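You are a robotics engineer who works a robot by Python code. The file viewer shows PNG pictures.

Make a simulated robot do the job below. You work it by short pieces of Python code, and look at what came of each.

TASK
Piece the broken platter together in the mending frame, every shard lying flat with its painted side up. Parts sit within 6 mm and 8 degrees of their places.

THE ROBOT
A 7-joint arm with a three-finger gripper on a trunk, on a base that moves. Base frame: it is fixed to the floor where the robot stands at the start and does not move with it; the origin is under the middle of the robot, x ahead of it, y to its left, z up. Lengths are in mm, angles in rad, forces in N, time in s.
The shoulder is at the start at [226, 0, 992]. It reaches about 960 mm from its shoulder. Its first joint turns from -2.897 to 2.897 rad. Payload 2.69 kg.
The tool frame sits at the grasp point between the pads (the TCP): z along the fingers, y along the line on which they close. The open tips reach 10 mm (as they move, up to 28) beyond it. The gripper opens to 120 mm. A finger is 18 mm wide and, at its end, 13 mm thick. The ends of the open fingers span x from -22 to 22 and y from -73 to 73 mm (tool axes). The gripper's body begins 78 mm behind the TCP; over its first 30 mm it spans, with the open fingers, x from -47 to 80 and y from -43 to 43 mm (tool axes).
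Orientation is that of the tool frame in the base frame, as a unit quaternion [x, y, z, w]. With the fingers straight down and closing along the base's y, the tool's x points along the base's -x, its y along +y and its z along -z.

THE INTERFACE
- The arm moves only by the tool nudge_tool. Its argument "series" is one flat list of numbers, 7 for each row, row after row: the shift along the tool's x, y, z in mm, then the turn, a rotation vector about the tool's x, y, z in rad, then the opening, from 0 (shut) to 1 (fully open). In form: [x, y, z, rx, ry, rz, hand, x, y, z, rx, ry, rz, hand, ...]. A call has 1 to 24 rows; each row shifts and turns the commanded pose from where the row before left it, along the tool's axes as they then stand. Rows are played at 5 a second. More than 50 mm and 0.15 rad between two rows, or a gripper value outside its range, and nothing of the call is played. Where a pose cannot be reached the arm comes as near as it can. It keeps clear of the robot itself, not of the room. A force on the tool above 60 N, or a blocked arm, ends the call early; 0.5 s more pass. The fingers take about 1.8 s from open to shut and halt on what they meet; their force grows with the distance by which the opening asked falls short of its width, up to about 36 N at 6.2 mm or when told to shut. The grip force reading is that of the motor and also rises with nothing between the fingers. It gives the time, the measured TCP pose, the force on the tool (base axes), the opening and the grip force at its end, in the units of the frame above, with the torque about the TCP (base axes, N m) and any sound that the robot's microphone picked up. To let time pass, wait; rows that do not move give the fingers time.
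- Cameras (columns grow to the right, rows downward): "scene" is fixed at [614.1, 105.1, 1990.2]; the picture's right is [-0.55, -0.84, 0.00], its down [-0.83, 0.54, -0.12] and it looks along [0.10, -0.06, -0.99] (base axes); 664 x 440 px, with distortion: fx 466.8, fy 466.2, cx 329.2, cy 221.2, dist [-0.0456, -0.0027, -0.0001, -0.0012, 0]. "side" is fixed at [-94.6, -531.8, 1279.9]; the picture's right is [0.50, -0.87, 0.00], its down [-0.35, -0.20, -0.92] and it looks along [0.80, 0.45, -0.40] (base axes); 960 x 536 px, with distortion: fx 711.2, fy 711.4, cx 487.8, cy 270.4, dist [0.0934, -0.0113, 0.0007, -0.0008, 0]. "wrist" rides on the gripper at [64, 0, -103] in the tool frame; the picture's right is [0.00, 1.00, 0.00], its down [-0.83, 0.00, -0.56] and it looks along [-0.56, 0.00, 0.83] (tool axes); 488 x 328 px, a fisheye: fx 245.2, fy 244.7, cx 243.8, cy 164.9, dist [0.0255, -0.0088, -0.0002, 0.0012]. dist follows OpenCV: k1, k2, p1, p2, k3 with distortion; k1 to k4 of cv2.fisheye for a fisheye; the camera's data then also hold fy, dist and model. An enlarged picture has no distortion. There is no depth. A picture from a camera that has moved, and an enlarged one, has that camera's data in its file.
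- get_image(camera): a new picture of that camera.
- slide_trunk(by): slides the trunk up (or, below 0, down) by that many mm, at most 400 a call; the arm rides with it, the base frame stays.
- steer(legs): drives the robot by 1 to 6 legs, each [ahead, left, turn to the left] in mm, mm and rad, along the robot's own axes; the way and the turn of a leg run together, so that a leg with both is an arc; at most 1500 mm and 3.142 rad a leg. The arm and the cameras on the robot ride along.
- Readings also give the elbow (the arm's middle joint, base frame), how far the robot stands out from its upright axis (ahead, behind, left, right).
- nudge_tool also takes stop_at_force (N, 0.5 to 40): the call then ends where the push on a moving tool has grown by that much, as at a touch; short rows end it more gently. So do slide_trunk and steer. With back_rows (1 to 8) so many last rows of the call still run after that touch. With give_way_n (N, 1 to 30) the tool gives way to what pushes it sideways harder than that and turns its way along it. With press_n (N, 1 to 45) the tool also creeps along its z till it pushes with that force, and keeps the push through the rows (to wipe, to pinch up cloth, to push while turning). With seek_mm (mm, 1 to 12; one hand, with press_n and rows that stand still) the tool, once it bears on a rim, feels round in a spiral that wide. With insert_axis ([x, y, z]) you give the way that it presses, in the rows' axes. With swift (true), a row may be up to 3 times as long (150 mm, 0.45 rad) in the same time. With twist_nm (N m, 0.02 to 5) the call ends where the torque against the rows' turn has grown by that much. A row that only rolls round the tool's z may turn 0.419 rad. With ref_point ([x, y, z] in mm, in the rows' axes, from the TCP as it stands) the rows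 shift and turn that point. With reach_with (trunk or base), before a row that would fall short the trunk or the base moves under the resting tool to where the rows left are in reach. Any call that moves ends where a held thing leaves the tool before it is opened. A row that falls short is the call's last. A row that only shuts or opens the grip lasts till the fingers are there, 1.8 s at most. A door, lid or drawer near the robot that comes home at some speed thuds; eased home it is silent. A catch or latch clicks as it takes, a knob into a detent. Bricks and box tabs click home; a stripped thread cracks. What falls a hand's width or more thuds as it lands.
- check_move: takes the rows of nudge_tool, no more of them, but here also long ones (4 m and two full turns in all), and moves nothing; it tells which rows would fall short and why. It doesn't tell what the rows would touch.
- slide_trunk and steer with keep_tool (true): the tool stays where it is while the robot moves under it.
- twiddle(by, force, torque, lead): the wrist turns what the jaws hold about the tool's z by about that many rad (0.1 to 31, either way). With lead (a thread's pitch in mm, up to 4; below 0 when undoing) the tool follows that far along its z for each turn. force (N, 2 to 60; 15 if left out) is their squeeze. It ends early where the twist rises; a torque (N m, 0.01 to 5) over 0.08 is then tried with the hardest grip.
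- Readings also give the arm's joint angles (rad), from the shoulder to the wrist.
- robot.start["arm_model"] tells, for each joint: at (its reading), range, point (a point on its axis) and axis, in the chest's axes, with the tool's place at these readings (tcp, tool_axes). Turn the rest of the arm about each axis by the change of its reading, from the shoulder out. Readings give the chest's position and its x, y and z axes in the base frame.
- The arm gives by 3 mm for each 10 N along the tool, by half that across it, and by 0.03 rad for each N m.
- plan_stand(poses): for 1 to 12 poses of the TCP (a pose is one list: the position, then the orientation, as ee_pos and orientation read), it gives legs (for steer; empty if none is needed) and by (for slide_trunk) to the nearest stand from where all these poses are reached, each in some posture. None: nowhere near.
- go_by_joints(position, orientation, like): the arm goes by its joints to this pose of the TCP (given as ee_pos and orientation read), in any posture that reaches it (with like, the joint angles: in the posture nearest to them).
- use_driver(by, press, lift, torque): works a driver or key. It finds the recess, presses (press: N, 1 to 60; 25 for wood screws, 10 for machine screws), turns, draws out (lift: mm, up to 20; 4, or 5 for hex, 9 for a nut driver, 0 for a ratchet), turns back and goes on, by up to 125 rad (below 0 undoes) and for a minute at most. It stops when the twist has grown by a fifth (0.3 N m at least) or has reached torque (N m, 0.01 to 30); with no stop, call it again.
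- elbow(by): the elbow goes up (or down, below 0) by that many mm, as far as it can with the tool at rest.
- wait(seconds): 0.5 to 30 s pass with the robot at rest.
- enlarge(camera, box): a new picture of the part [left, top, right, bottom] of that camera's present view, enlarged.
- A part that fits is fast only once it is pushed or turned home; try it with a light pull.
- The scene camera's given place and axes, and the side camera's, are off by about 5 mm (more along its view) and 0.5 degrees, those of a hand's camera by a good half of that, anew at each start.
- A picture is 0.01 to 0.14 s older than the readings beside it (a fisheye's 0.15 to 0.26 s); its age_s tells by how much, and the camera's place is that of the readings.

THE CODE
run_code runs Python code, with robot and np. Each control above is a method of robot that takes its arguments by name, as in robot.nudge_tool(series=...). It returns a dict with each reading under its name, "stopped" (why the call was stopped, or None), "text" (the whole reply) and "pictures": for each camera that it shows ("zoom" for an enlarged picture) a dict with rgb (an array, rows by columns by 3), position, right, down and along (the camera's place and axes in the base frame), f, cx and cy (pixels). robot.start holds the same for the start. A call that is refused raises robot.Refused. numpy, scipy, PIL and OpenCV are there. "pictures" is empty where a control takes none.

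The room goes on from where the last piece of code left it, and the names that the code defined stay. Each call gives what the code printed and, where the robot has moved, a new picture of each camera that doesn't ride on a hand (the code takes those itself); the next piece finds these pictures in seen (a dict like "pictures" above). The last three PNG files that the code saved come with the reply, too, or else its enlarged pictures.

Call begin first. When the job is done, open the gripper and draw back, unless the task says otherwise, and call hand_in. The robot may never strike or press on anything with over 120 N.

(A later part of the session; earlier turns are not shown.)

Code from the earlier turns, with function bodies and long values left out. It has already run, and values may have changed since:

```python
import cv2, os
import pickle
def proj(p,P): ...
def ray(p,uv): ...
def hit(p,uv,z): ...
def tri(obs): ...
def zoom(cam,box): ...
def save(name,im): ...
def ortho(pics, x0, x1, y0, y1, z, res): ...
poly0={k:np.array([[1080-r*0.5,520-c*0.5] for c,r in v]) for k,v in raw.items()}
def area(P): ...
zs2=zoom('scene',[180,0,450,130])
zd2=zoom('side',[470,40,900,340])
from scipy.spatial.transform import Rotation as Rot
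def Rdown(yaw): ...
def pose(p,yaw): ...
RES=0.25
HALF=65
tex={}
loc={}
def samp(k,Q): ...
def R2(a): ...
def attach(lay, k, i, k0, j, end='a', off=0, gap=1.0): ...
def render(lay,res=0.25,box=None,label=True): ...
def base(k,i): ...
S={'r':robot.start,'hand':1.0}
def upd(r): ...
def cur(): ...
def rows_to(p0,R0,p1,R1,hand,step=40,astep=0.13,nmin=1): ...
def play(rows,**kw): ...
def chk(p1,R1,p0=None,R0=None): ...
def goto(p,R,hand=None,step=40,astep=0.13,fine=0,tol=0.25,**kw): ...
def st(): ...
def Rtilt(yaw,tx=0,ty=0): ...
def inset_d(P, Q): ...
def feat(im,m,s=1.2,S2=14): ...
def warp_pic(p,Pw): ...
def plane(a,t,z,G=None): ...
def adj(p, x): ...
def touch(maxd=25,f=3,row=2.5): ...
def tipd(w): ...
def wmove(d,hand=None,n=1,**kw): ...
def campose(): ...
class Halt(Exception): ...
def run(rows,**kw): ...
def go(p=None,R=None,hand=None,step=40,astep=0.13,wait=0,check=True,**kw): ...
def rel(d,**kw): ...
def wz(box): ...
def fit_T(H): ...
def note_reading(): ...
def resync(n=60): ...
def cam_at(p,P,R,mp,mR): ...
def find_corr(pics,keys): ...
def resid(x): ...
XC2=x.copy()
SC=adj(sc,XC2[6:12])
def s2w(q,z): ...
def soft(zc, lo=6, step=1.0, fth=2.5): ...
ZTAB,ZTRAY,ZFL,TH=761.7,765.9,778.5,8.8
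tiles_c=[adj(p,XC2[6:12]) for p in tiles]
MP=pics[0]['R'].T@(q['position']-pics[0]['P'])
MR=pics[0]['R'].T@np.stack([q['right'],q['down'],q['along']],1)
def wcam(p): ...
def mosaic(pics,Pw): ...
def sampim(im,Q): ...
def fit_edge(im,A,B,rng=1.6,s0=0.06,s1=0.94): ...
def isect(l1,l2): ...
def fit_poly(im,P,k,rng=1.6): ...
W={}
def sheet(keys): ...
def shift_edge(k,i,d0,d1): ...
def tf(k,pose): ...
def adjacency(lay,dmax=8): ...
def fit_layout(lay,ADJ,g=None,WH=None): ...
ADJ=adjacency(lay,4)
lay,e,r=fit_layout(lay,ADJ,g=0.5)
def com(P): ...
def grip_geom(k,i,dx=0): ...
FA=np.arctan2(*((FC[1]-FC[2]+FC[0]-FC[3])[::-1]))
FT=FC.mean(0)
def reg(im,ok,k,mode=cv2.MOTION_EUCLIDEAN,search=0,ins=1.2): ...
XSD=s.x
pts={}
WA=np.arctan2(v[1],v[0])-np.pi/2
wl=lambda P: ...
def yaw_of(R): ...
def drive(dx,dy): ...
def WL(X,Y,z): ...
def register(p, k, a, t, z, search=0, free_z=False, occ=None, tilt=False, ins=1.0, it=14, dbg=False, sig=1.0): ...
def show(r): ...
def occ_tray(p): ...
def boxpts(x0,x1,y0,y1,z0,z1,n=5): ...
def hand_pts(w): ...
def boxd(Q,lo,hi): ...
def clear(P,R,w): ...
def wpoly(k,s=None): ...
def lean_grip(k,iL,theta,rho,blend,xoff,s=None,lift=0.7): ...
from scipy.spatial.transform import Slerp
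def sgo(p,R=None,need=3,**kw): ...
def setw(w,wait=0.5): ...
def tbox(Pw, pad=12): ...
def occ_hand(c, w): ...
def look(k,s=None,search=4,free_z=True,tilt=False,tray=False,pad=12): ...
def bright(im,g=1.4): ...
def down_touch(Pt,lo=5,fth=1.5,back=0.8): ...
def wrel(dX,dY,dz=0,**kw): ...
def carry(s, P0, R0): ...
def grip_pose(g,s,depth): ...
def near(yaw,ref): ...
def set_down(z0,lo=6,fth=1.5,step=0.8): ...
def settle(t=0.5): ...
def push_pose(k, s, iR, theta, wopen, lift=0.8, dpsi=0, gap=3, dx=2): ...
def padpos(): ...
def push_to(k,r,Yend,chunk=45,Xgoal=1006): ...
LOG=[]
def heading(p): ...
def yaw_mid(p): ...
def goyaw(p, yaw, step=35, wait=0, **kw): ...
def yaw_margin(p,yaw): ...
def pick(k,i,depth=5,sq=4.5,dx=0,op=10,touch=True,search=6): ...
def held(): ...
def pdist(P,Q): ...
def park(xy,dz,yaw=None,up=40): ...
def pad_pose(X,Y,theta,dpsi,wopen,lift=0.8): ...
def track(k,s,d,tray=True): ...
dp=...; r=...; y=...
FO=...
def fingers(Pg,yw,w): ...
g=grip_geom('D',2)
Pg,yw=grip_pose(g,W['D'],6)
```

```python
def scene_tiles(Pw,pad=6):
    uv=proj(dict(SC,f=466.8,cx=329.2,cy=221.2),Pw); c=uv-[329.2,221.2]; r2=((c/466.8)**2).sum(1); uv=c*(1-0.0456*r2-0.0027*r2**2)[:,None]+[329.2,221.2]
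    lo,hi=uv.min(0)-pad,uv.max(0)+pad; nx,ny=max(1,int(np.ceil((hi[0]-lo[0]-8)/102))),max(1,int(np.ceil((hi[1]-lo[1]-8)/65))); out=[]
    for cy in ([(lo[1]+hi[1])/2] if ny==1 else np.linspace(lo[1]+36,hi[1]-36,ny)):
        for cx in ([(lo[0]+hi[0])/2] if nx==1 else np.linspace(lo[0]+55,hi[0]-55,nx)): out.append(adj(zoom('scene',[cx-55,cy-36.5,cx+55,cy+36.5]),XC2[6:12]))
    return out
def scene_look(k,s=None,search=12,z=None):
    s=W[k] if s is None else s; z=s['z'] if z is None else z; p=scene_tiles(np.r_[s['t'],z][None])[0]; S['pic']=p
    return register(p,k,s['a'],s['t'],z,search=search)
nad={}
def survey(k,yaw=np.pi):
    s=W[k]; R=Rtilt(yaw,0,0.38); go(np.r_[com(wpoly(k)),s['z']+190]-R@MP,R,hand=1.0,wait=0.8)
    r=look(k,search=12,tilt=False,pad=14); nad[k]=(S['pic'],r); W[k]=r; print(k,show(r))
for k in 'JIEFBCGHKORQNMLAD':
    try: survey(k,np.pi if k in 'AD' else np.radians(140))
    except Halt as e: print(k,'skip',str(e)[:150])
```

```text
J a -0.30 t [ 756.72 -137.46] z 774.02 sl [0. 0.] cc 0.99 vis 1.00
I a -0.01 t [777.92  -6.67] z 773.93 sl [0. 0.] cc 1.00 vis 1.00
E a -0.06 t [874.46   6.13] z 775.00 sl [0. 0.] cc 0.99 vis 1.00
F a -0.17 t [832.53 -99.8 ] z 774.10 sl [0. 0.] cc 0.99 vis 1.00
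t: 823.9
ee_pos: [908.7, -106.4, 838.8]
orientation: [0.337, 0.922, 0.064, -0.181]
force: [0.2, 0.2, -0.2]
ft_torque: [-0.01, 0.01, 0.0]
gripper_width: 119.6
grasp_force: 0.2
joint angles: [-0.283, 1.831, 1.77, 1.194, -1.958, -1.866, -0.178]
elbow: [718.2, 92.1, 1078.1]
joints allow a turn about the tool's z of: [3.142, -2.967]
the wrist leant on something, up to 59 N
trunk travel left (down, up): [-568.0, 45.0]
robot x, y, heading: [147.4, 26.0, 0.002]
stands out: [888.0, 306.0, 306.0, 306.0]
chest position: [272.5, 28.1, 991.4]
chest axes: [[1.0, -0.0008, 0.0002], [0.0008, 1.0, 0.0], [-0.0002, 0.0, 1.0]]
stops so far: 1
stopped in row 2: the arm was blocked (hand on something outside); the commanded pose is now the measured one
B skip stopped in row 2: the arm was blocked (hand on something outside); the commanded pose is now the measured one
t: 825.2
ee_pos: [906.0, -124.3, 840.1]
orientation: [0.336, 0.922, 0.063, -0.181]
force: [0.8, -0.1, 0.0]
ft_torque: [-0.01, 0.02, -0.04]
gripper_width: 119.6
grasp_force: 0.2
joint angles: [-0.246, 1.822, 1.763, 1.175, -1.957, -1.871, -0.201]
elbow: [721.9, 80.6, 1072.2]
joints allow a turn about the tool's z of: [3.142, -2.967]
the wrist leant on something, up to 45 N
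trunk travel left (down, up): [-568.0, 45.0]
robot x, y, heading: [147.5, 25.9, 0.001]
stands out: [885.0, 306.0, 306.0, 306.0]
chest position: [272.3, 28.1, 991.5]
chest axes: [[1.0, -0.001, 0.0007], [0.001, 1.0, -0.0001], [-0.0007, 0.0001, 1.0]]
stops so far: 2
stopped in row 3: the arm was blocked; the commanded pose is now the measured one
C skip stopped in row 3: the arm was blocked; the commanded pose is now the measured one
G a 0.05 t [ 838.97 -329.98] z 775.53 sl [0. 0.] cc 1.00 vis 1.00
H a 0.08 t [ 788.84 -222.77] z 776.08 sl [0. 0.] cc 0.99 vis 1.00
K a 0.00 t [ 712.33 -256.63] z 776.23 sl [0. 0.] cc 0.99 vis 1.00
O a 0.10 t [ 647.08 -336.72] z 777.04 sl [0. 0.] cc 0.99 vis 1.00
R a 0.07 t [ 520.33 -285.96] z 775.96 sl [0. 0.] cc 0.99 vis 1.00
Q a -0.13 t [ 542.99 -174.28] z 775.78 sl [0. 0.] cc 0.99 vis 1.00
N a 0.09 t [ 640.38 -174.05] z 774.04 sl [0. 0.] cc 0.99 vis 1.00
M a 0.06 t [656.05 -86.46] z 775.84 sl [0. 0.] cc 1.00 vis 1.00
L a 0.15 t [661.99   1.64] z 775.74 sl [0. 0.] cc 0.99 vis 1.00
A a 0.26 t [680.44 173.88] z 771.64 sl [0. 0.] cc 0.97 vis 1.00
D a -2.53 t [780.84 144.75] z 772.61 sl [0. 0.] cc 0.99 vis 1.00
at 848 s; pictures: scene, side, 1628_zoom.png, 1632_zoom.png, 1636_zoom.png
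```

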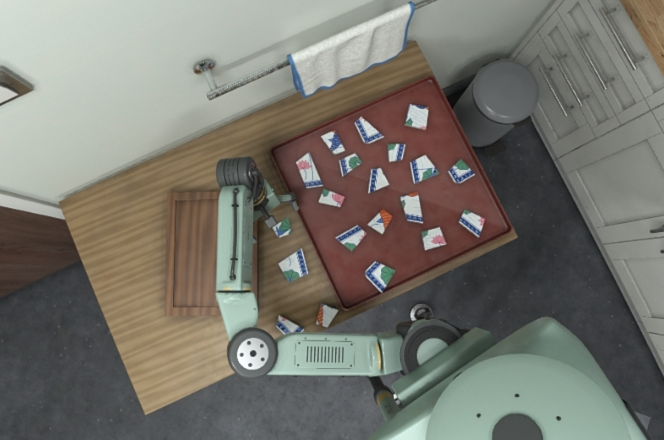

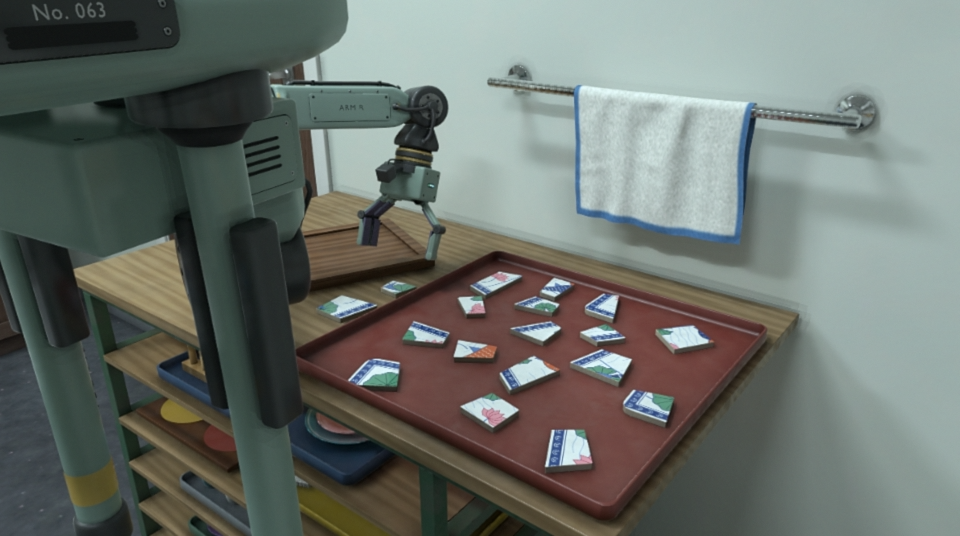

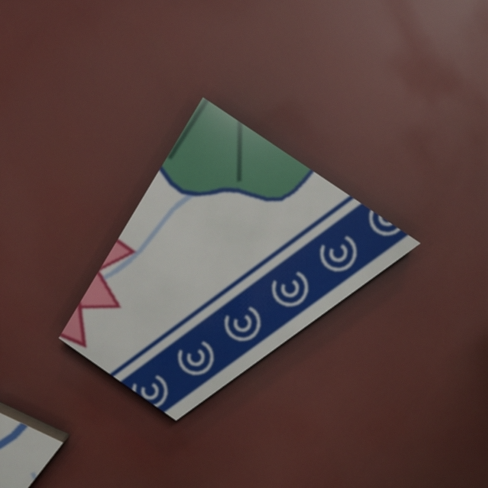

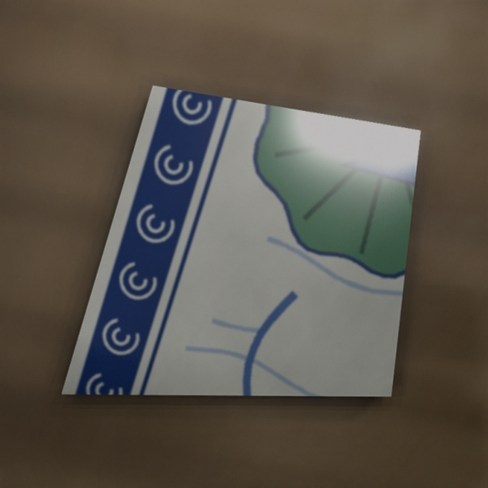

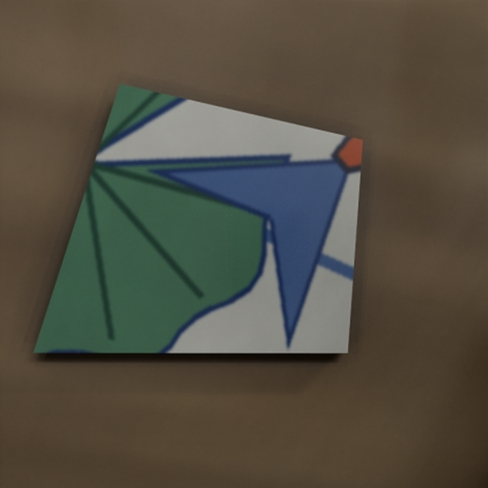

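```python
zs3=adj(zoom('scene',[180,0,450,130]),XC2[6:12]); zd3=adj(zoom('side',[470,40,900,340]),XSD)
save('a.png',np.vstack([zs2['rgb'],zs3['rgb']])); save('b.png',np.vstack([zd2['rgb'],zd3['rgb']]))
_go=go
def go(p=None,R=None,hand=None,need=8,**kw):
    p=S['P'] if p is None else np.array(p,float); R=S['R'] if R is None else R; sl=Slerp([0,1],Rot.from_matrix([S['R'],R]))
    for s in np.linspace(0,1,15):
        X=hand_pts(120)@sl(s).as_matrix().T+S['P']+(p-S['P'])*s; Q=np.c_[wl(X),X[:,2]]
        c=min(boxd(Q,[1010,-240,868],[1090,110,1095]).min(),boxd(Q,[1015,-440,1060],[1090,275,1095]).min(),1083-Q[:,0].max())
        if c<need: raise Halt('clearance %.1f'%c)
    return _go(p,R,hand,**kw)
```

```text
at 848 s; pictures: a.png, b.png
```

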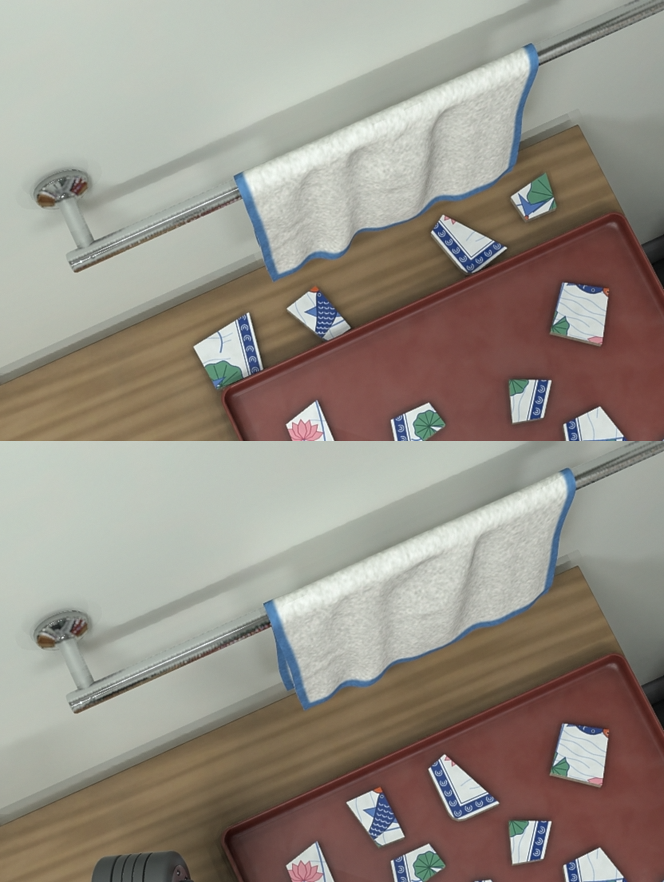

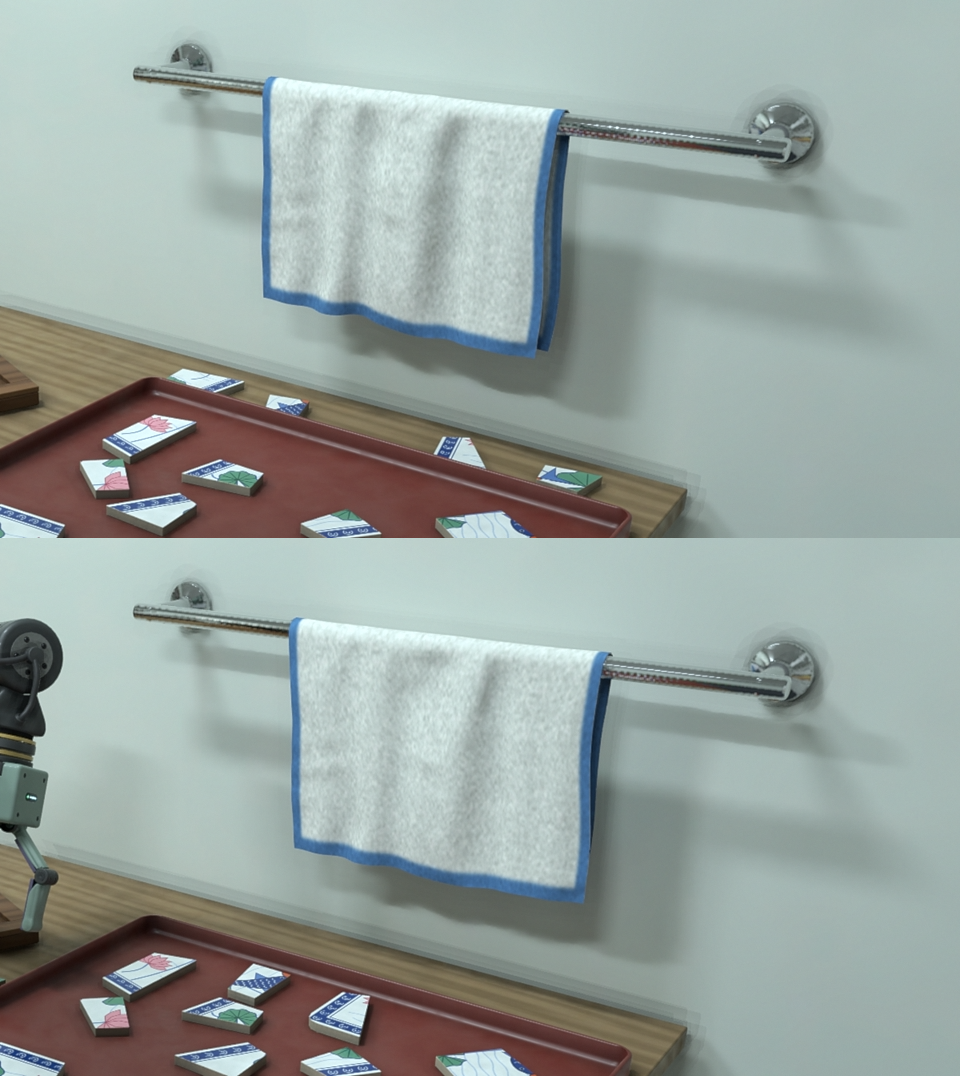

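```python
for n,a,b in [('towel bl',(304,269),(294,309)),('towel br',(551,150),(585,365)),('towel tl',(266,162),(294,82)),('towel tr',(571,28),(604,115))]:
    X,e=tri([(zs3,a),(zd3,b)]); print(n,np.round(X-pts[n]),round(np.linalg.norm(X-pts[n])))
goyaw([700,-150,880],np.pi,wait=0.5)
print(S['r']['elbow'])
```

```text
towel bl [ -3. -35.  -7.] 35
towel br [ -4. -42.   1.] 42
towel tl [ -3. -28.   0.] 28
towel tr [ -5. -35.   1.] 35
[657.7, 215.4, 1114.7]
at 851 s; pictures: scene, side
```

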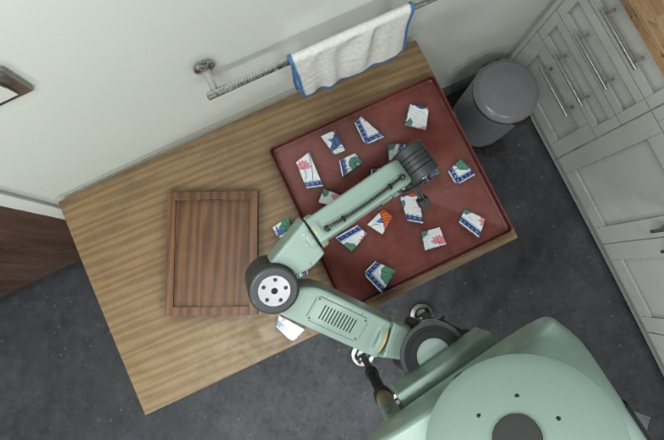

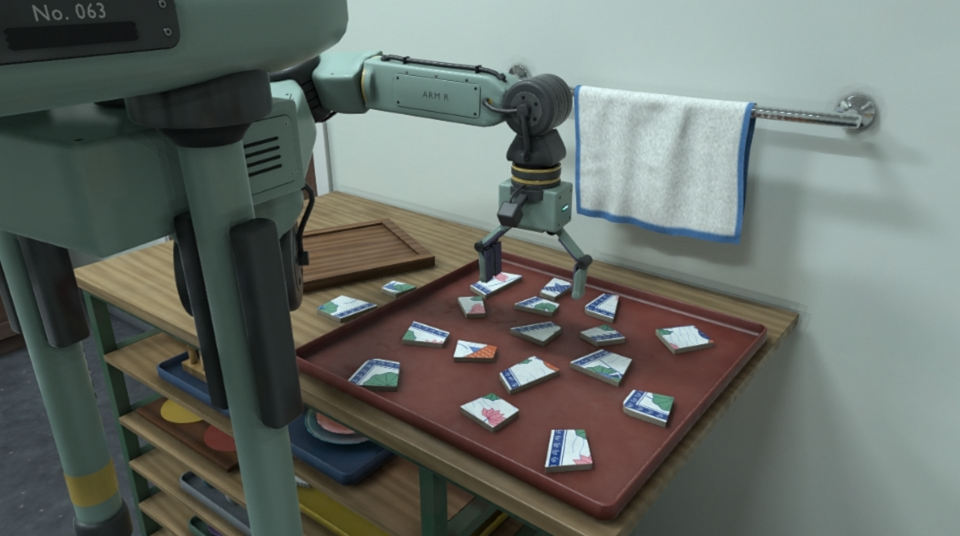

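```python
def frame_pts(Q,z,F=None):
    a,t=(FA,FT) if F is None else F; return plane(a,t,z,Q)
fx,fy=np.meshgrid(np.arange(-175,175,0.4),np.arange(135,-135,-0.4)); FG=np.stack([fx,fy],-1)
FTPL,_=mosaic(tiles_c,frame_pts(FG,784.5)); FA0,FT0=FA,FT.copy()
FM=(np.maximum(np.abs(fx)-140.6,np.abs(fy)-98.3)>2)&(np.maximum(np.abs(fx)-161.6,np.abs(fy)-119.3)<4)
def frame_scene(ts=None):
    if ts is None: ts=scene_tiles(np.c_[FO,np.full(4,784.5)],pad=3)
    im,ok=mosaic(ts,frame_pts(FG,784.5,(FA0,FT0))); m=FM&ok
    d=cv2.GaussianBlur(np.abs(im.astype(np.float32)/im.mean(-1,keepdims=True).clip(1)-FTPL/FTPL.mean(-1,keepdims=True).clip(1)).sum(-1).astype(np.float32),(0,0),4); m&=d<0.2
    cc,Wm=cv2.findTransformECC(feat(FTPL,m,1.5,8),feat(im,m,1.5,8),np.eye(2,3,dtype=np.float32),cv2.MOTION_EUCLIDEAN,(3,60,1e-6),m.astype(np.uint8),1)
    c=np.array([175/0.4,135/0.4,1]); d=(Wm@c-c[:2])*0.4*[1,-1]
    return FA0-np.arctan2(Wm[1,0],Wm[0,0]),FT0+R2(FA0)@d,cc,m.sum()/FM.sum(),ts
a,t,cc,vis,ts=frame_scene(); print(np.degrees(a-FA0),t-FT0,cc,vis,len(ts))
resync(12)
for k in 'BC':
    goyaw([800,W[k]['t'][1]-60,870],np.pi/2+WA); survey(k,np.pi/2+WA)
go([760,-100,880],Rdown(np.pi/2+WA))
ims=[]
for k in 'ABCDEFGHIJKLMNOQR':
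    c,r=nad[k]; im,_=mosaic([c],plane(r['a'],r['t'],r['z'])); Pn,info=fit_poly(im,loc[k],k,2.2 if k in 'BA' else 0.9)
    print(k,[(round(b[1],2),round(b[2],2)) for b in info])
    uv=np.stack([(HALF-Pn[:,1])/RES,(HALF-Pn[:,0])/RES],1); im=bright(im,1.3); cv2.polylines(im,[np.round(uv*16).astype(np.int32)],True,(255,0,255),1,cv2.LINE_AA,4); ims.append(im[50:-50,50:-50])
while len(ims)%5: ims.append(ims[0]*0)
save('a.png',np.vstack([np.hstack(ims[i:i+5]) for i in range(0,len(ims),5)]))
```

```text
0.014101335753047922 [0.0684 0.0366] 0.9732541993479988 0.891218890101366 2
B a -14.09 t [903.49 -94.85] z 774.36 sl [0. 0.] cc 0.98 vis 1.00
C a -14.56 t [ 884.69 -189.24] z 775.02 sl [0. 0.] cc 0.98 vis 1.00
A [(np.float64(-0.4), np.float64(0.15)), (np.float64(-0.05), np.float64(-0.05)), (np.float64(-0.05), np.float64(-0.0)), (np.float64(-0.05), np.float64(-0.1))]
B [(np.float64(2.2), np.float64(-0.6)), (np.float64(-0.1), np.float64(-0.0)), (np.float64(0.15), np.float64(-0.15)), (np.float64(-0.1), np.float64(-0.2))]
C [(np.float64(-0.1), np.float64(-0.05)), (np.float64(-0.05), np.float64(-0.05)), (np.float64(-0.1), np.float64(-0.1)), (np.float64(-0.1), np.float64(-0.1))]
D [(np.float64(-0.1), np.float64(-0.25)), (np.float64(0.0), np.float64(-0.1)), (np.float64(0.0), np.float64(-0.1)), (np.float64(-0.15), np.float64(-0.2))]
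E [(np.float64(-0.1), np.float64(-0.1)), (np.float64(-0.1), np.float64(-0.15)), (np.float64(-0.15), np.float64(-0.15)), (np.float64(-0.2), np.float64(-0.15))]
F [(np.float64(-0.15), np.float64(-0.05)), (np.float64(-0.05), np.float64(-0.15)), (np.float64(0.0), np.float64(0.0)), (np.float64(-0.05), np.float64(-0.15))]
G [(np.float64(-0.3), np.float64(-0.05)), (np.float64(-0.05), np.float64(-0.1)), (np.float64(0.05), np.float64(-0.05)), (np.float64(0.5), np.float64(0.05))]
H [(np.float64(-0.1), np.float64(0.0)), (np.float64(-0.1), np.float64(-0.05)), (np.float64(0.0), np.float64(0.0)), (np.float64(-0.1), np.float64(-0.05))]
I [(np.float64(-0.1), np.float64(-0.05)), (np.float64(-0.05), np.float64(-0.05)), (np.float64(-0.05), np.float64(-0.05)), (np.float64(-0.05), np.float64(0.0))]
J [(np.float64(-0.05), np.float64(0.0)), (np.float64(0.0), np.float64(0.05)), (np.float64(-0.1), np.float64(0.05)), (np.float64(-0.15), np.float64(-0.15))]
K [(np.float64(0.15), np.float64(-0.9)), (np.float64(0.0), np.float64(-0.1)), (np.float64(-0.05), np.float64(-0.05)), (np.float64(-0.1), np.float64(-0.05))]
L [(np.float64(0.0), np.float64(-0.05)), (np.float64(-0.1), np.float64(0.0)), (np.float64(-0.1), np.float64(0.0)), (np.float64(0.15), np.float64(-0.05))]
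M [(np.float64(-0.05), np.float64(-0.05)), (np.float64(-0.05), np.float64(-0.05)), (np.float64(-0.1), np.float64(-0.1)), (np.float64(-0.1), np.float64(-0.1))]
N [(np.float64(0.0), np.float64(-0.05)), (np.float64(0.0), np.float64(0.0)), (np.float64(-0.05), np.float64(-0.05)), (np.float64(-0.1), np.float64(-0.05))]
O [(np.float64(-0.2), np.float64(-0.1)), (np.float64(-0.05), np.float64(0.0)), (np.float64(-0.1), np.float64(-0.2)), (np.float64(-0.2), np.float64(0.1))]
Q [(np.float64(0.2), np.float64(-0.05)), (np.float64(0.0), np.float64(-0.15)), (np.float64(0.05), np.float64(-0.15)), (np.float64(0.4), np.float64(-0.3))]
R [(np.float64(-0.1), np.float64(-0.1)), (np.float64(0.0), np.float64(-0.1)), (np.float64(-0.05), np.float64(-0.05)), (np.float64(-0.15), np.float64(-0.15))]
at 861 s; pictures: scene, side
```

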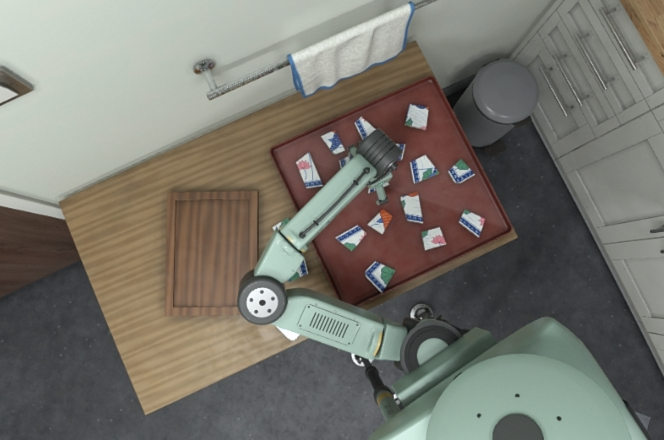

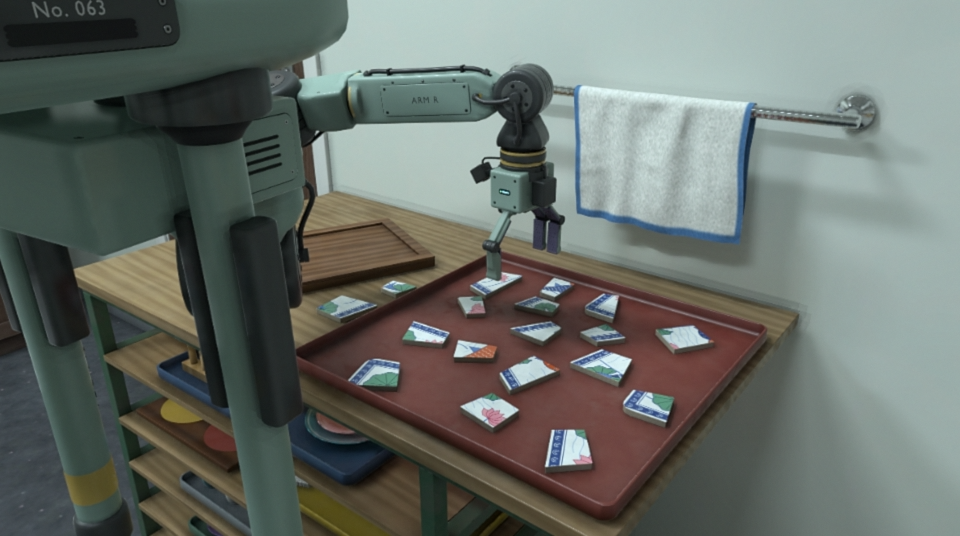

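```python
def refit(k,rng=0.9):
    c,r=nad[k]; im,_=mosaic([c],plane(r['a'],r['t'],r['z'])); Pn,info=fit_poly(im,loc[k],k,rng); Pn,info2=fit_poly(im,Pn,k,0.7); loc[k]=Pn; return im
nim={}
for k in 'ABCDEFGHIJKLMNOQR': nim[k]=refit(k,2.2 if k=='B' else 0.9)
goyaw([780,-60,880],np.pi)
drive(-130,100)
for q in ([640,0,880],[620,-30,885],[600,-100,880]): go(q,wait=0.5)
resync()
# fresh patterns from the fixed camera where the old ones had shade or glare
new={}
for k in 'ABCST':
    z=(ZTRAY if k in 'BC' else ZTAB)+TH; r=scene_look(k,z=z); print(k,show(r)); new[k]=mosaic([S['pic']],plane(r['a'],r['t'],z))[0]; W[k]=r
save('a.png',np.hstack([new[k][60:-60,60:-60] for k in 'ABCST']))
```

```text
None [18.3, 126.4, 0.002] [144.1, 127.5, 991.4]
A a 0.38 t [679.95 176.71] z 770.50 sl [0. 0.] cc 0.99 vis 1.00
B a -14.07 t [903.92 -94.49] z 774.70 sl [0. 0.] cc 0.98 vis 1.00
C a -14.44 t [ 884.84 -187.82] z 774.70 sl [0. 0.] cc 0.99 vis 1.00
S a -0.76 t [560.79 282.51] z 770.50 sl [0. 0.] cc 0.03 vis 1.00
T a -4.72 t [519.01 167.29] z 770.50 sl [0. 0.] cc 0.08 vis 1.00
at 873 s; pictures: scene, side, a.png
```

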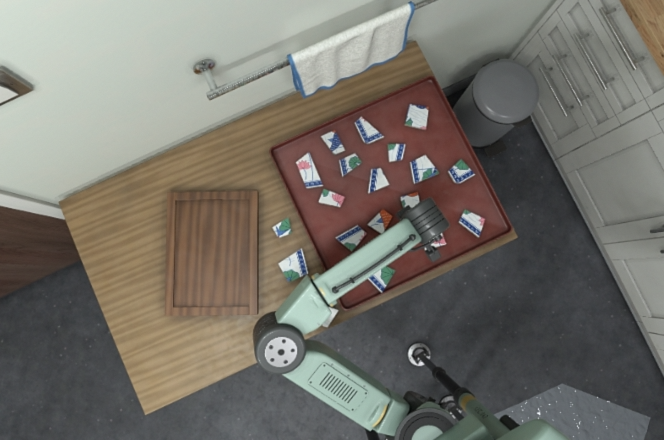

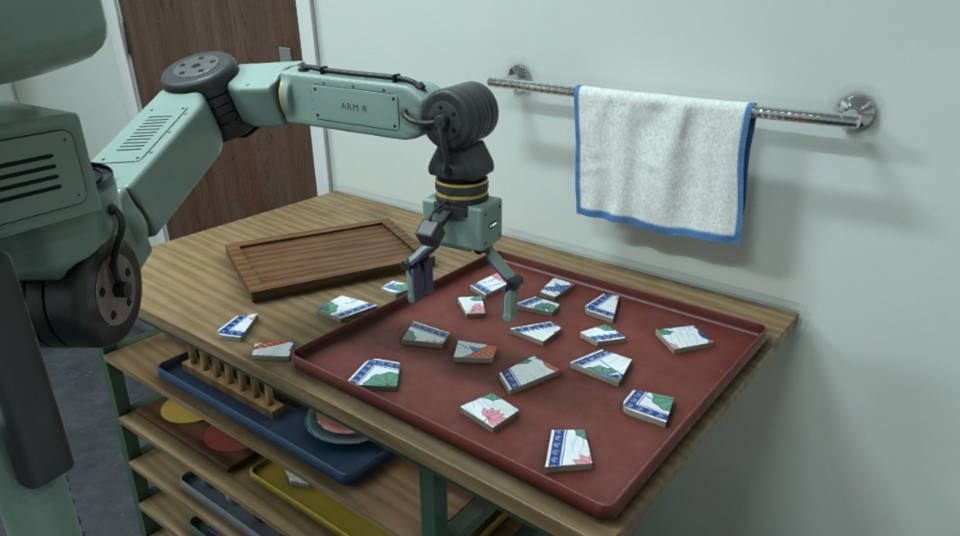

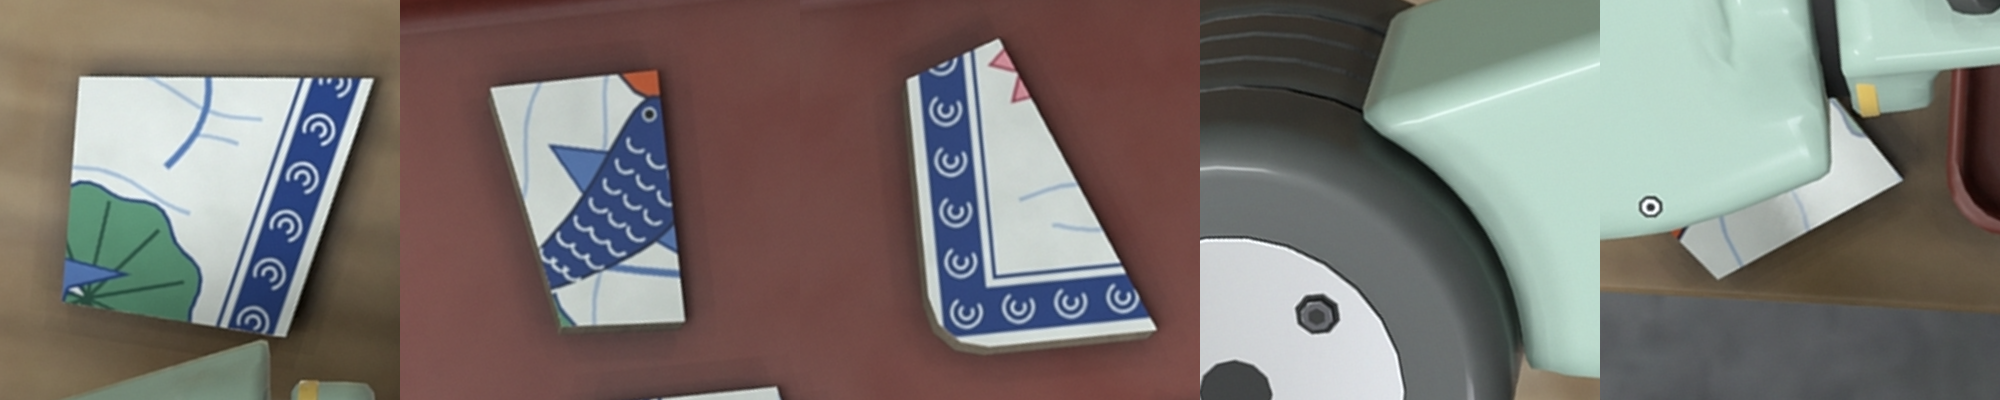

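```python
for k in 'ABC': tex[k]=new[k]
for k in 'ST': W[k]=dict(a=0.,t=np.array([s2w(q,770.5) for q in poly0[k]]).mean(0),z=770.5)
survey('P',np.radians(170)); nim['P']=refit('P'); dzP=W['P']['z']-774.7
ims=[]
for k in 'TS':
    s=W[k]; R=Rtilt(np.pi,0,0.38); go(np.r_[com(wpoly(k)),s['z']+190]-R@MP,R,hand=1.0,wait=0.8)
    c=wcam(wz(tbox(np.c_[wpoly(k),np.full(4,s['z'])],14))); x=np.r_[0,s['t'],770.5+dzP]
    for it in range(4):
        im,_=mosaic([c],plane(x[0],x[1:3],x[3])); Pn,info=fit_poly(im,loc[k],k,2.4 if it<2 else 0.8)
        # rigid fit
        A_,B_=loc[k]-loc[k].mean(0),Pn-Pn.mean(0); da=np.arctan2((A_[:,0]*B_[:,1]-A_[:,1]*B_[:,0]).sum(),(A_*B_).sum()); x[1:3]+=R2(x[0])@(Pn.mean(0)-R2(da)@loc[k].mean(0)); x[0]+=da
    print(k,x,[(round(b[1],2),round(b[2],2)) for b in info]); nad[k]=(c,dict(a=x[0],t=x[1:3],z=x[3])); nim[k]=im; ims.append(im)
save('a.png',bright(np.hstack(ims+[nim['P'],nim['B']])))
```

```text
P a 0.00 t [544.8    0.95] z 775.06 sl [0. 0.] cc 0.97 vis 1.00
T [  0.0009 528.8321 177.1846 770.8569] [(np.float64(-0.2), np.float64(-0.05)), (np.float64(-0.05), np.float64(-0.1)), (np.float64(-0.2), np.float64(-0.05)), (np.float64(-0.05), np.float64(-0.2))]
S [  0.0008 556.2849 277.4247 770.8569] [(np.float64(-0.1), np.float64(-0.1)), (np.float64(-0.15), np.float64(-0.15)), (np.float64(-0.2), np.float64(-0.1)), (np.float64(-0.15), np.float64(-0.1))]
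at 880 s; pictures: scene, side
```

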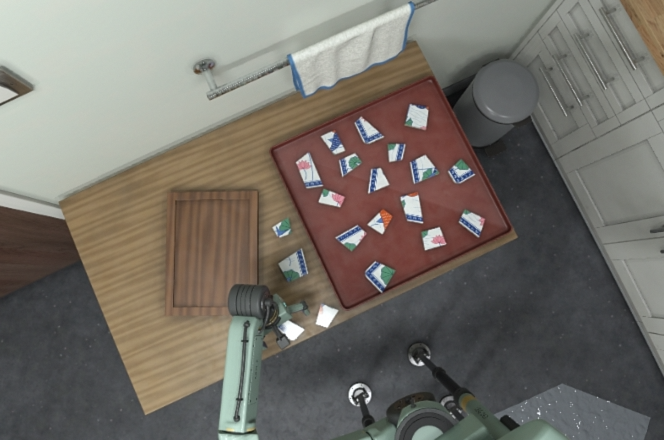

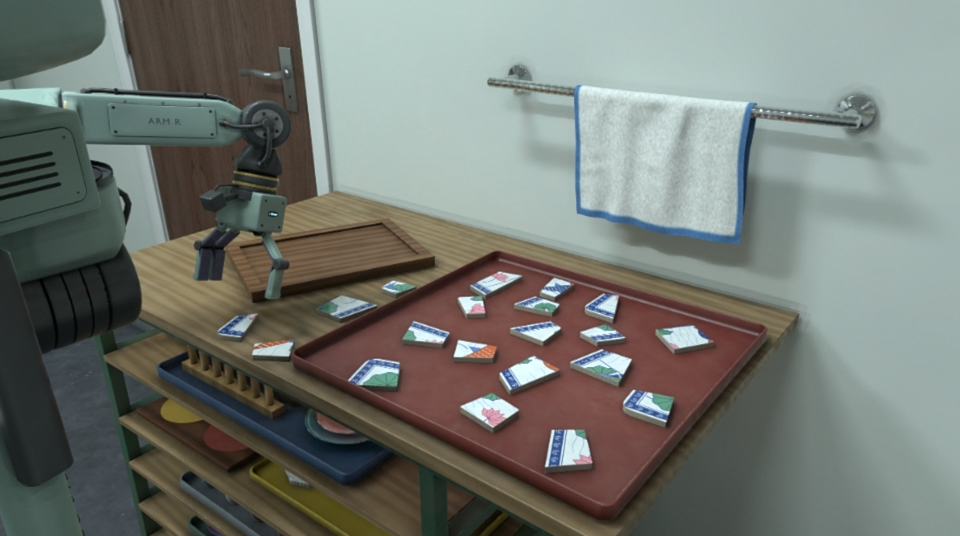

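```python
for k in 'ST':
    nim[k]=refit(k); tex[k]=bright(nim[k],1.35); W[k]=nad[k][1]
for g in (0,0.4,0.8):
    l2,e,r=fit_layout(lay,ADJ,g=g); print(g,e[1:],r.std(),np.abs(r).max())
lay,e,r=fit_layout(lay,ADJ,g=0.6); print(e)
save('b.png',render(lay,res=0.18))
pickle.dump(dict(loc=loc,tex=tex,lay=lay,ADJ=ADJ,W=W,MP=MP,MR=MR,XC2=XC2),open('state.pkl','wb'))
```

```text
0 [277.9251 194.8455] 0.0816801053824643 0.2970312441379505
0.4 [279.852  195.8315] 0.06561744324069195 0.31140587640233497
0.8 [281.7796 196.8172] 0.0681853200308027 0.32583910580428466
[-2718.3762   280.8157   196.3244]
at 880 s; pictures: b.png
```

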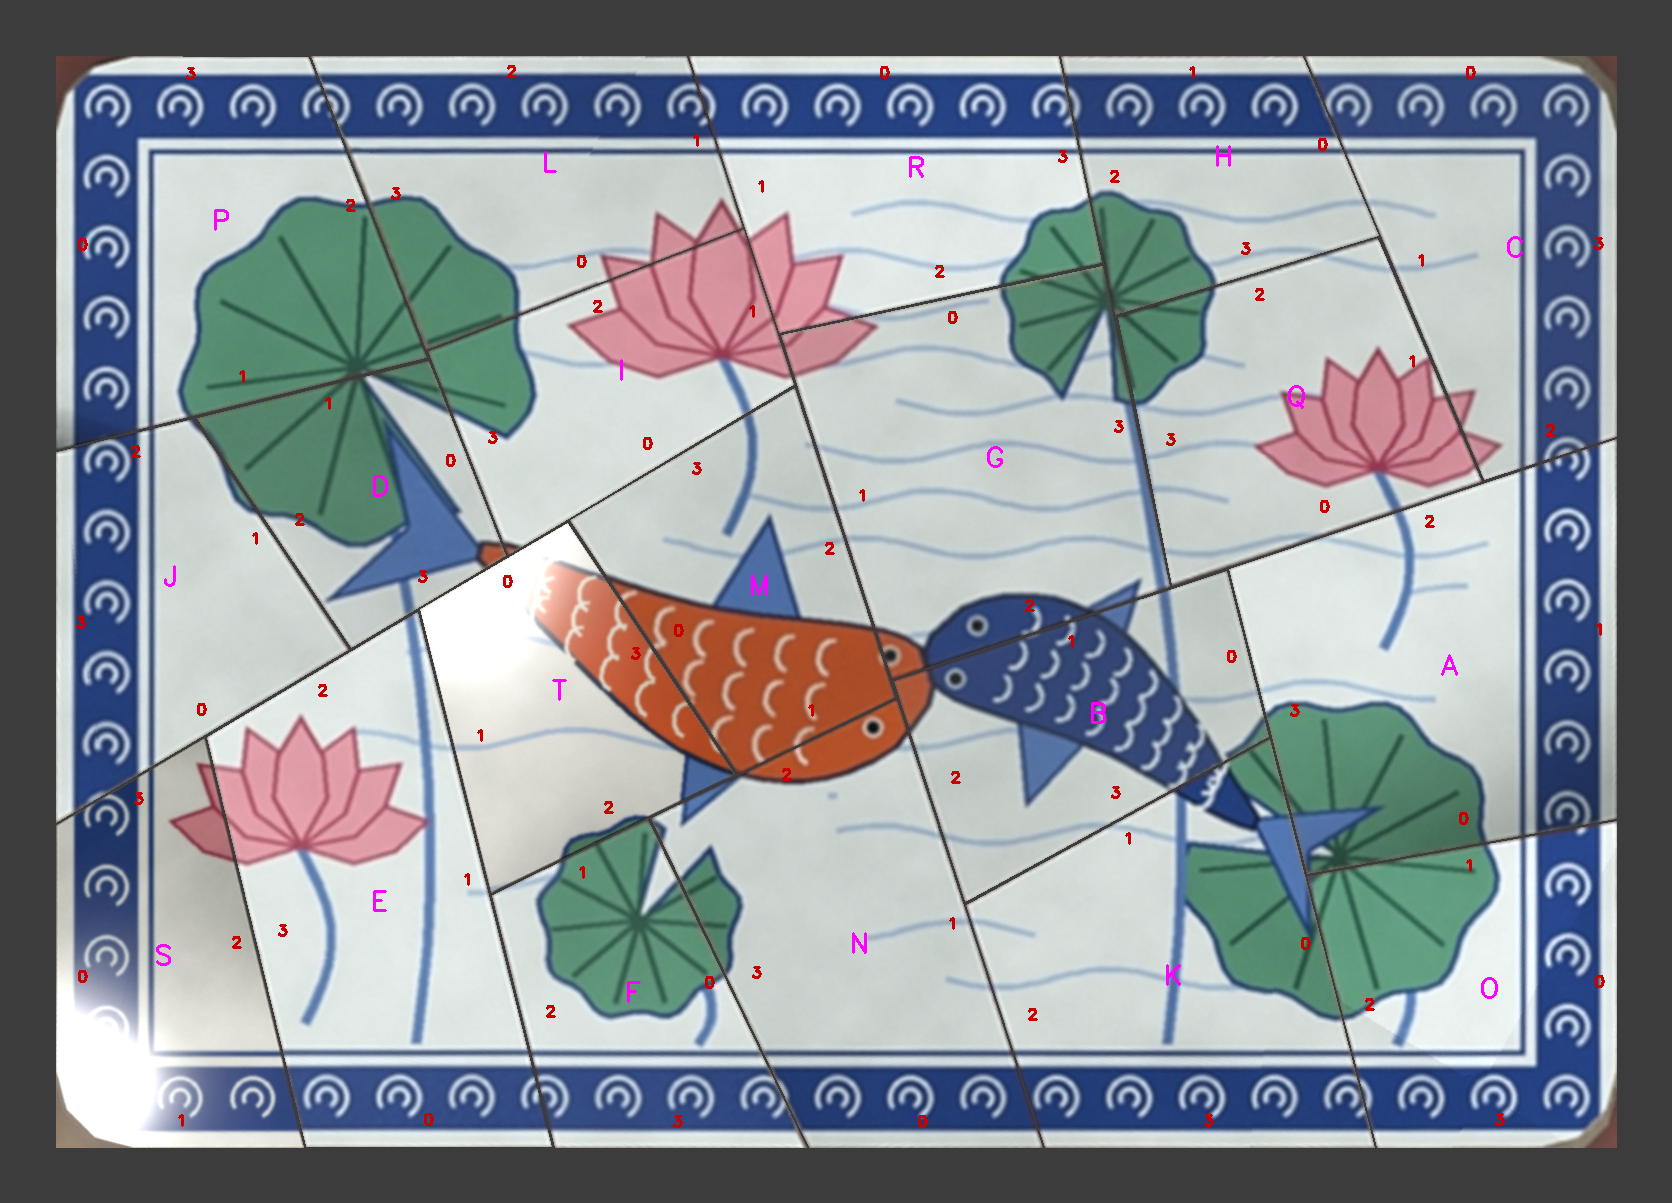

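```python
for k in 'ST':
    go(np.r_[W[k]['t']+[25,0],850],Rdown(np.pi),hand=1.0,wait=0.8); r=look(k,search=5,pad=18); print(k,show(r)); new[k]=bright(mosaic([S['pic']],plane(r['a'],r['t'],r['z']))[0],1.35); W[k]=r
save('a.png',np.hstack([new['S'],new['T']]))
ORDER='SEFNTMJDIPLKOBAGRQHC'
FW,FH=281.1,196.6
lay0g,e,_=fit_layout(lay,ADJ,g=0.05); sh=np.array([-(FW-e[1])/2,-(FH-e[2])/2]); TIGHT={k:(a,t+sh) for k,(a,t) in lay0g.items()}; NOM=dict(lay)
TRAY=np.array([[505,-280],[955,-280],[955,192],[505,192]])@R2(WA).T
def options(k,rest):
    for i in range(4):
        g=grip_geom(k,i)
        if g['cost']>13: continue
        Pg,yw=grip_pose(g,W[k],4); sp=dict(a=FA+TIGHT[k][0],t=FT+R2(FA)@TIGHT[k][1],z=787); Pp,yp=grip_pose(g,sp,4); fs=fingers(Pg,yw,g['w']+10)
        cl=min(pdist(f,wpoly(j)) for f in fs for j in rest if j!=k) if len(rest)>1 else 99
        ct=min(inset_d(TRAY,f).min() for f in fs) if k not in 'ADST' else min(min(pdist(f,FO),pdist(f,TRAY)-13) for f in fs)
        print(' ',k,'e%d cost %.1f w %.0f yaw %4.0f (m %3.0f) -> %4.0f (m %3.0f) clr %.0f rim %.0f'%(i,g['cost'],g['w'],np.degrees(near(yw,np.pi*.7)),yaw_margin(Pg,yw),np.degrees(near(yp,np.pi*.7)),yaw_margin(Pp,yp),cl,ct))
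for n,k in enumerate(ORDER): options(k,ORDER[n:])
```

```text
S a 0.16 t [555.74 276.41] z 769.58 sl [0. 0.] cc 0.79 vis 1.00
T a 0.21 t [527.94 176.71] z 771.66 sl [0. 0.] cc 0.81 vis 1.00
  S e0 cost 6.9 w 38 yaw  194 (m 117) ->  238 (m  89) clr 43 rim 59
  S e2 cost 6.9 w 38 yaw   28 (m  61) ->   71 (m  88) clr 38 rim 70
  E e1 cost 0.3 w 43 yaw  -11 (m  24) ->   72 (m  88) clr 40 rim 22
  E e3 cost 0.4 w 43 yaw  169 (m 140) ->  251 (m  76) clr 43 rim 22
  F e0 cost 5.8 w 38 yaw  273 (m  23) ->   83 (m 104) clr -2 rim 77
  F e2 cost 5.8 w 38 yaw   82 (m 129) ->  252 (m  72) clr 1 rim 80
  N e1 cost 3.9 w 45 yaw  -25 (m  56) ->   76 (m  95) clr 14 rim 119
  N e2 cost 12.9 w 79 yaw   73 (m 154) ->  173 (m 151) clr 4 rim 93
  N e3 cost 3.9 w 45 yaw  163 (m 100) ->  263 (m  62) clr 16 rim 134
  T e0 cost 4.1 w 53 yaw  220 (m  71) ->  178 (m 154) clr 78 rim 10
  T e1 cost 9.8 w 43 yaw  294 (m  -3) ->  252 (m  81) clr 80 rim 19
  T e2 cost 2.4 w 53 yaw   35 (m  89) ->   -6 (m   5) clr 75 rim -4
  T e3 cost 9.8 w 43 yaw  133 (m 157) ->   91 (m 103) clr 80 rim 21
  M e0 cost 7.9 w 42 yaw  297 (m  11) ->  271 (m  64) clr 36 rim 114
  M e1 cost 3.1 w 57 yaw   19 (m  94) ->   -7 (m   2) clr 5 rim 127
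  M e2 cost 7.8 w 42 yaw  101 (m 168) ->   76 (m  84) clr 33 rim 116
  M e3 cost 2.4 w 57 yaw  204 (m  65) ->  178 (m 157) clr 4 rim 111
  J e0 cost 12.1 w 56 yaw  260 (m  22) ->   -2 (m   5) clr 33 rim 139
  D e0 cost 6.1 w 39 yaw  258 (m  49) ->   79 (m  85) clr 31 rim 31
  D e1 cost 11.7 w 45 yaw  -20 (m  17) ->  162 (m 167) clr 38 rim 7
  D e2 cost 6.2 w 39 yaw   90 (m 127) ->  272 (m  67) clr 32 rim 29
  D e3 cost 9.1 w 46 yaw  177 (m 130) ->   -2 (m   3) clr 50 rim 6
  I e0 cost 4.8 w 35 yaw  225 (m  67) ->   -2 (m  -0) clr 54 rim 50
  I e1 cost 6.3 w 60 yaw  302 (m  -6) ->   76 (m  77) clr 45 rim 51
  I e2 cost 4.8 w 35 yaw   35 (m  87) ->  169 (m 171) clr 64 rim 56
  I e3 cost 1.7 w 60 yaw  126 (m 167) ->  259 (m  83) clr 50 rim 36
  P e0 cost 10.8 w 61 yaw  191 (m  70) ->  238 (m 110) clr 67 rim -2
  P e1 cost 7.3 w 65 yaw  295 (m  18) ->  -18 (m   6) clr 37 rim -19
  P e2 cost 10.7 w 61 yaw   32 (m 115) ->   79 (m  76) clr 56 rim -6
  P e3 cost 7.0 w 65 yaw  101 (m 160) ->  148 (m 144) clr 41 rim -18
  L e0 cost 10.6 w 48 yaw  288 (m  -6) ->  -11 (m   1) clr 107 rim 69
  L e1 cost 2.0 w 62 yaw   15 (m  82) ->   76 (m  71) clr 96 rim 49
  L e2 cost 10.6 w 48 yaw   86 (m 153) ->  148 (m 143) clr 112 rim 71
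  L e3 cost 2.0 w 62 yaw  198 (m  79) ->  259 (m  89) clr 90 rim 44
  K e0 cost 1.8 w 59 yaw  260 (m  14) ->   72 (m  91) clr 21 rim 109
  K e2 cost 1.8 w 59 yaw   83 (m 153) ->  256 (m  69) clr 10 rim 109
  O e0 cost 7.3 w 52 yaw  267 (m  -0) ->   58 (m  74) clr 49 rim 15
  O e1 cost 5.1 w 55 yaw    7 (m  84) ->  158 (m 170) clr 77 rim -10
  O e2 cost 7.3 w 52 yaw  101 (m 165) ->  252 (m  76) clr 60 rim 17
  O e3 cost 5.0 w 55 yaw  177 (m  90) ->  -32 (m   1) clr 72 rim -8
  B e0 cost 6.1 w 63 yaw  258 (m  54) ->   72 (m  82) clr 52 rim -3
  B e1 cost 5.2 w 37 yaw   -8 (m  24) ->  166 (m 167) clr 39 rim 26
  B e2 cost 1.8 w 62 yaw   82 (m 113) ->  256 (m  77) clr 57 rim -2
  B e3 cost 5.2 w 37 yaw  183 (m 129) ->   -4 (m   7) clr 36 rim 31
  A e0 cost 4.3 w 62 yaw  261 (m  40) ->  -22 (m   1) clr 290 rim 47
  A e1 cost 7.3 w 67 yaw  -18 (m  24) ->   58 (m  63) clr 257 rim 14
  A e2 cost 4.3 w 62 yaw   90 (m 133) ->  166 (m 171) clr 319 rim 50
  A e3 cost 7.3 w 67 yaw  176 (m 125) ->  252 (m  87) clr 274 rim 14
  G e0 cost 3.1 w 63 yaw  223 (m  83) ->  160 (m 163) clr 36 rim 32
  G e1 cost 3.1 w 57 yaw  -41 (m  -3) ->  255 (m  85) clr 63 rim 21
  G e2 cost 3.1 w 63 yaw   49 (m  88) ->  -14 (m  -4) clr 33 rim 23
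  G e3 cost 3.0 w 57 yaw  132 (m 171) ->   69 (m  73) clr 67 rim 29
  R e0 cost 6.2 w 46 yaw  199 (m  46) ->  148 (m 140) clr 41 rim 14
  R e1 cost 3.1 w 62 yaw  -53 (m  46) ->  256 (m  96) clr 45 rim 2
  R e2 cost 6.2 w 46 yaw   31 (m 131) ->  -20 (m  12) clr 50 rim 18
  R e3 cost 3.1 w 62 yaw  121 (m 124) ->   69 (m  62) clr 39 rim 8
  Q e0 cost 0.9 w 48 yaw  253 (m  -6) ->  -14 (m   2) clr 184 rim 11
  Q e1 cost 5.9 w 55 yaw  -13 (m  83) ->   81 (m  77) clr 203 rim 34
  Q e2 cost 0.9 w 48 yaw   71 (m 168) ->  165 (m 160) clr 184 rim 13
  Q e3 cost 5.9 w 56 yaw  156 (m  92) ->  249 (m 100) clr 199 rim 37
  H e0 cost 7.3 w 48 yaw  247 (m  41) ->   81 (m  65) clr 14 rim 97
  H e1 cost 8.7 w 44 yaw  -46 (m  10) ->  148 (m 130) clr 22 rim 110
  H e2 cost 5.5 w 47 yaw   56 (m 113) ->  250 (m 113) clr 15 rim 97
  H e3 cost 8.4 w 43 yaw  151 (m 136) ->  -16 (m  18) clr 21 rim 110
  C e1 cost 11.5 w 45 yaw   14 (m  48) ->  261 (m  98) clr 99 rim 20
  C e3 cost 11.5 w 45 yaw  171 (m 139) ->   58 (m  43) clr 99 rim 31
at 883 s; pictures: scene, side, a.png
```

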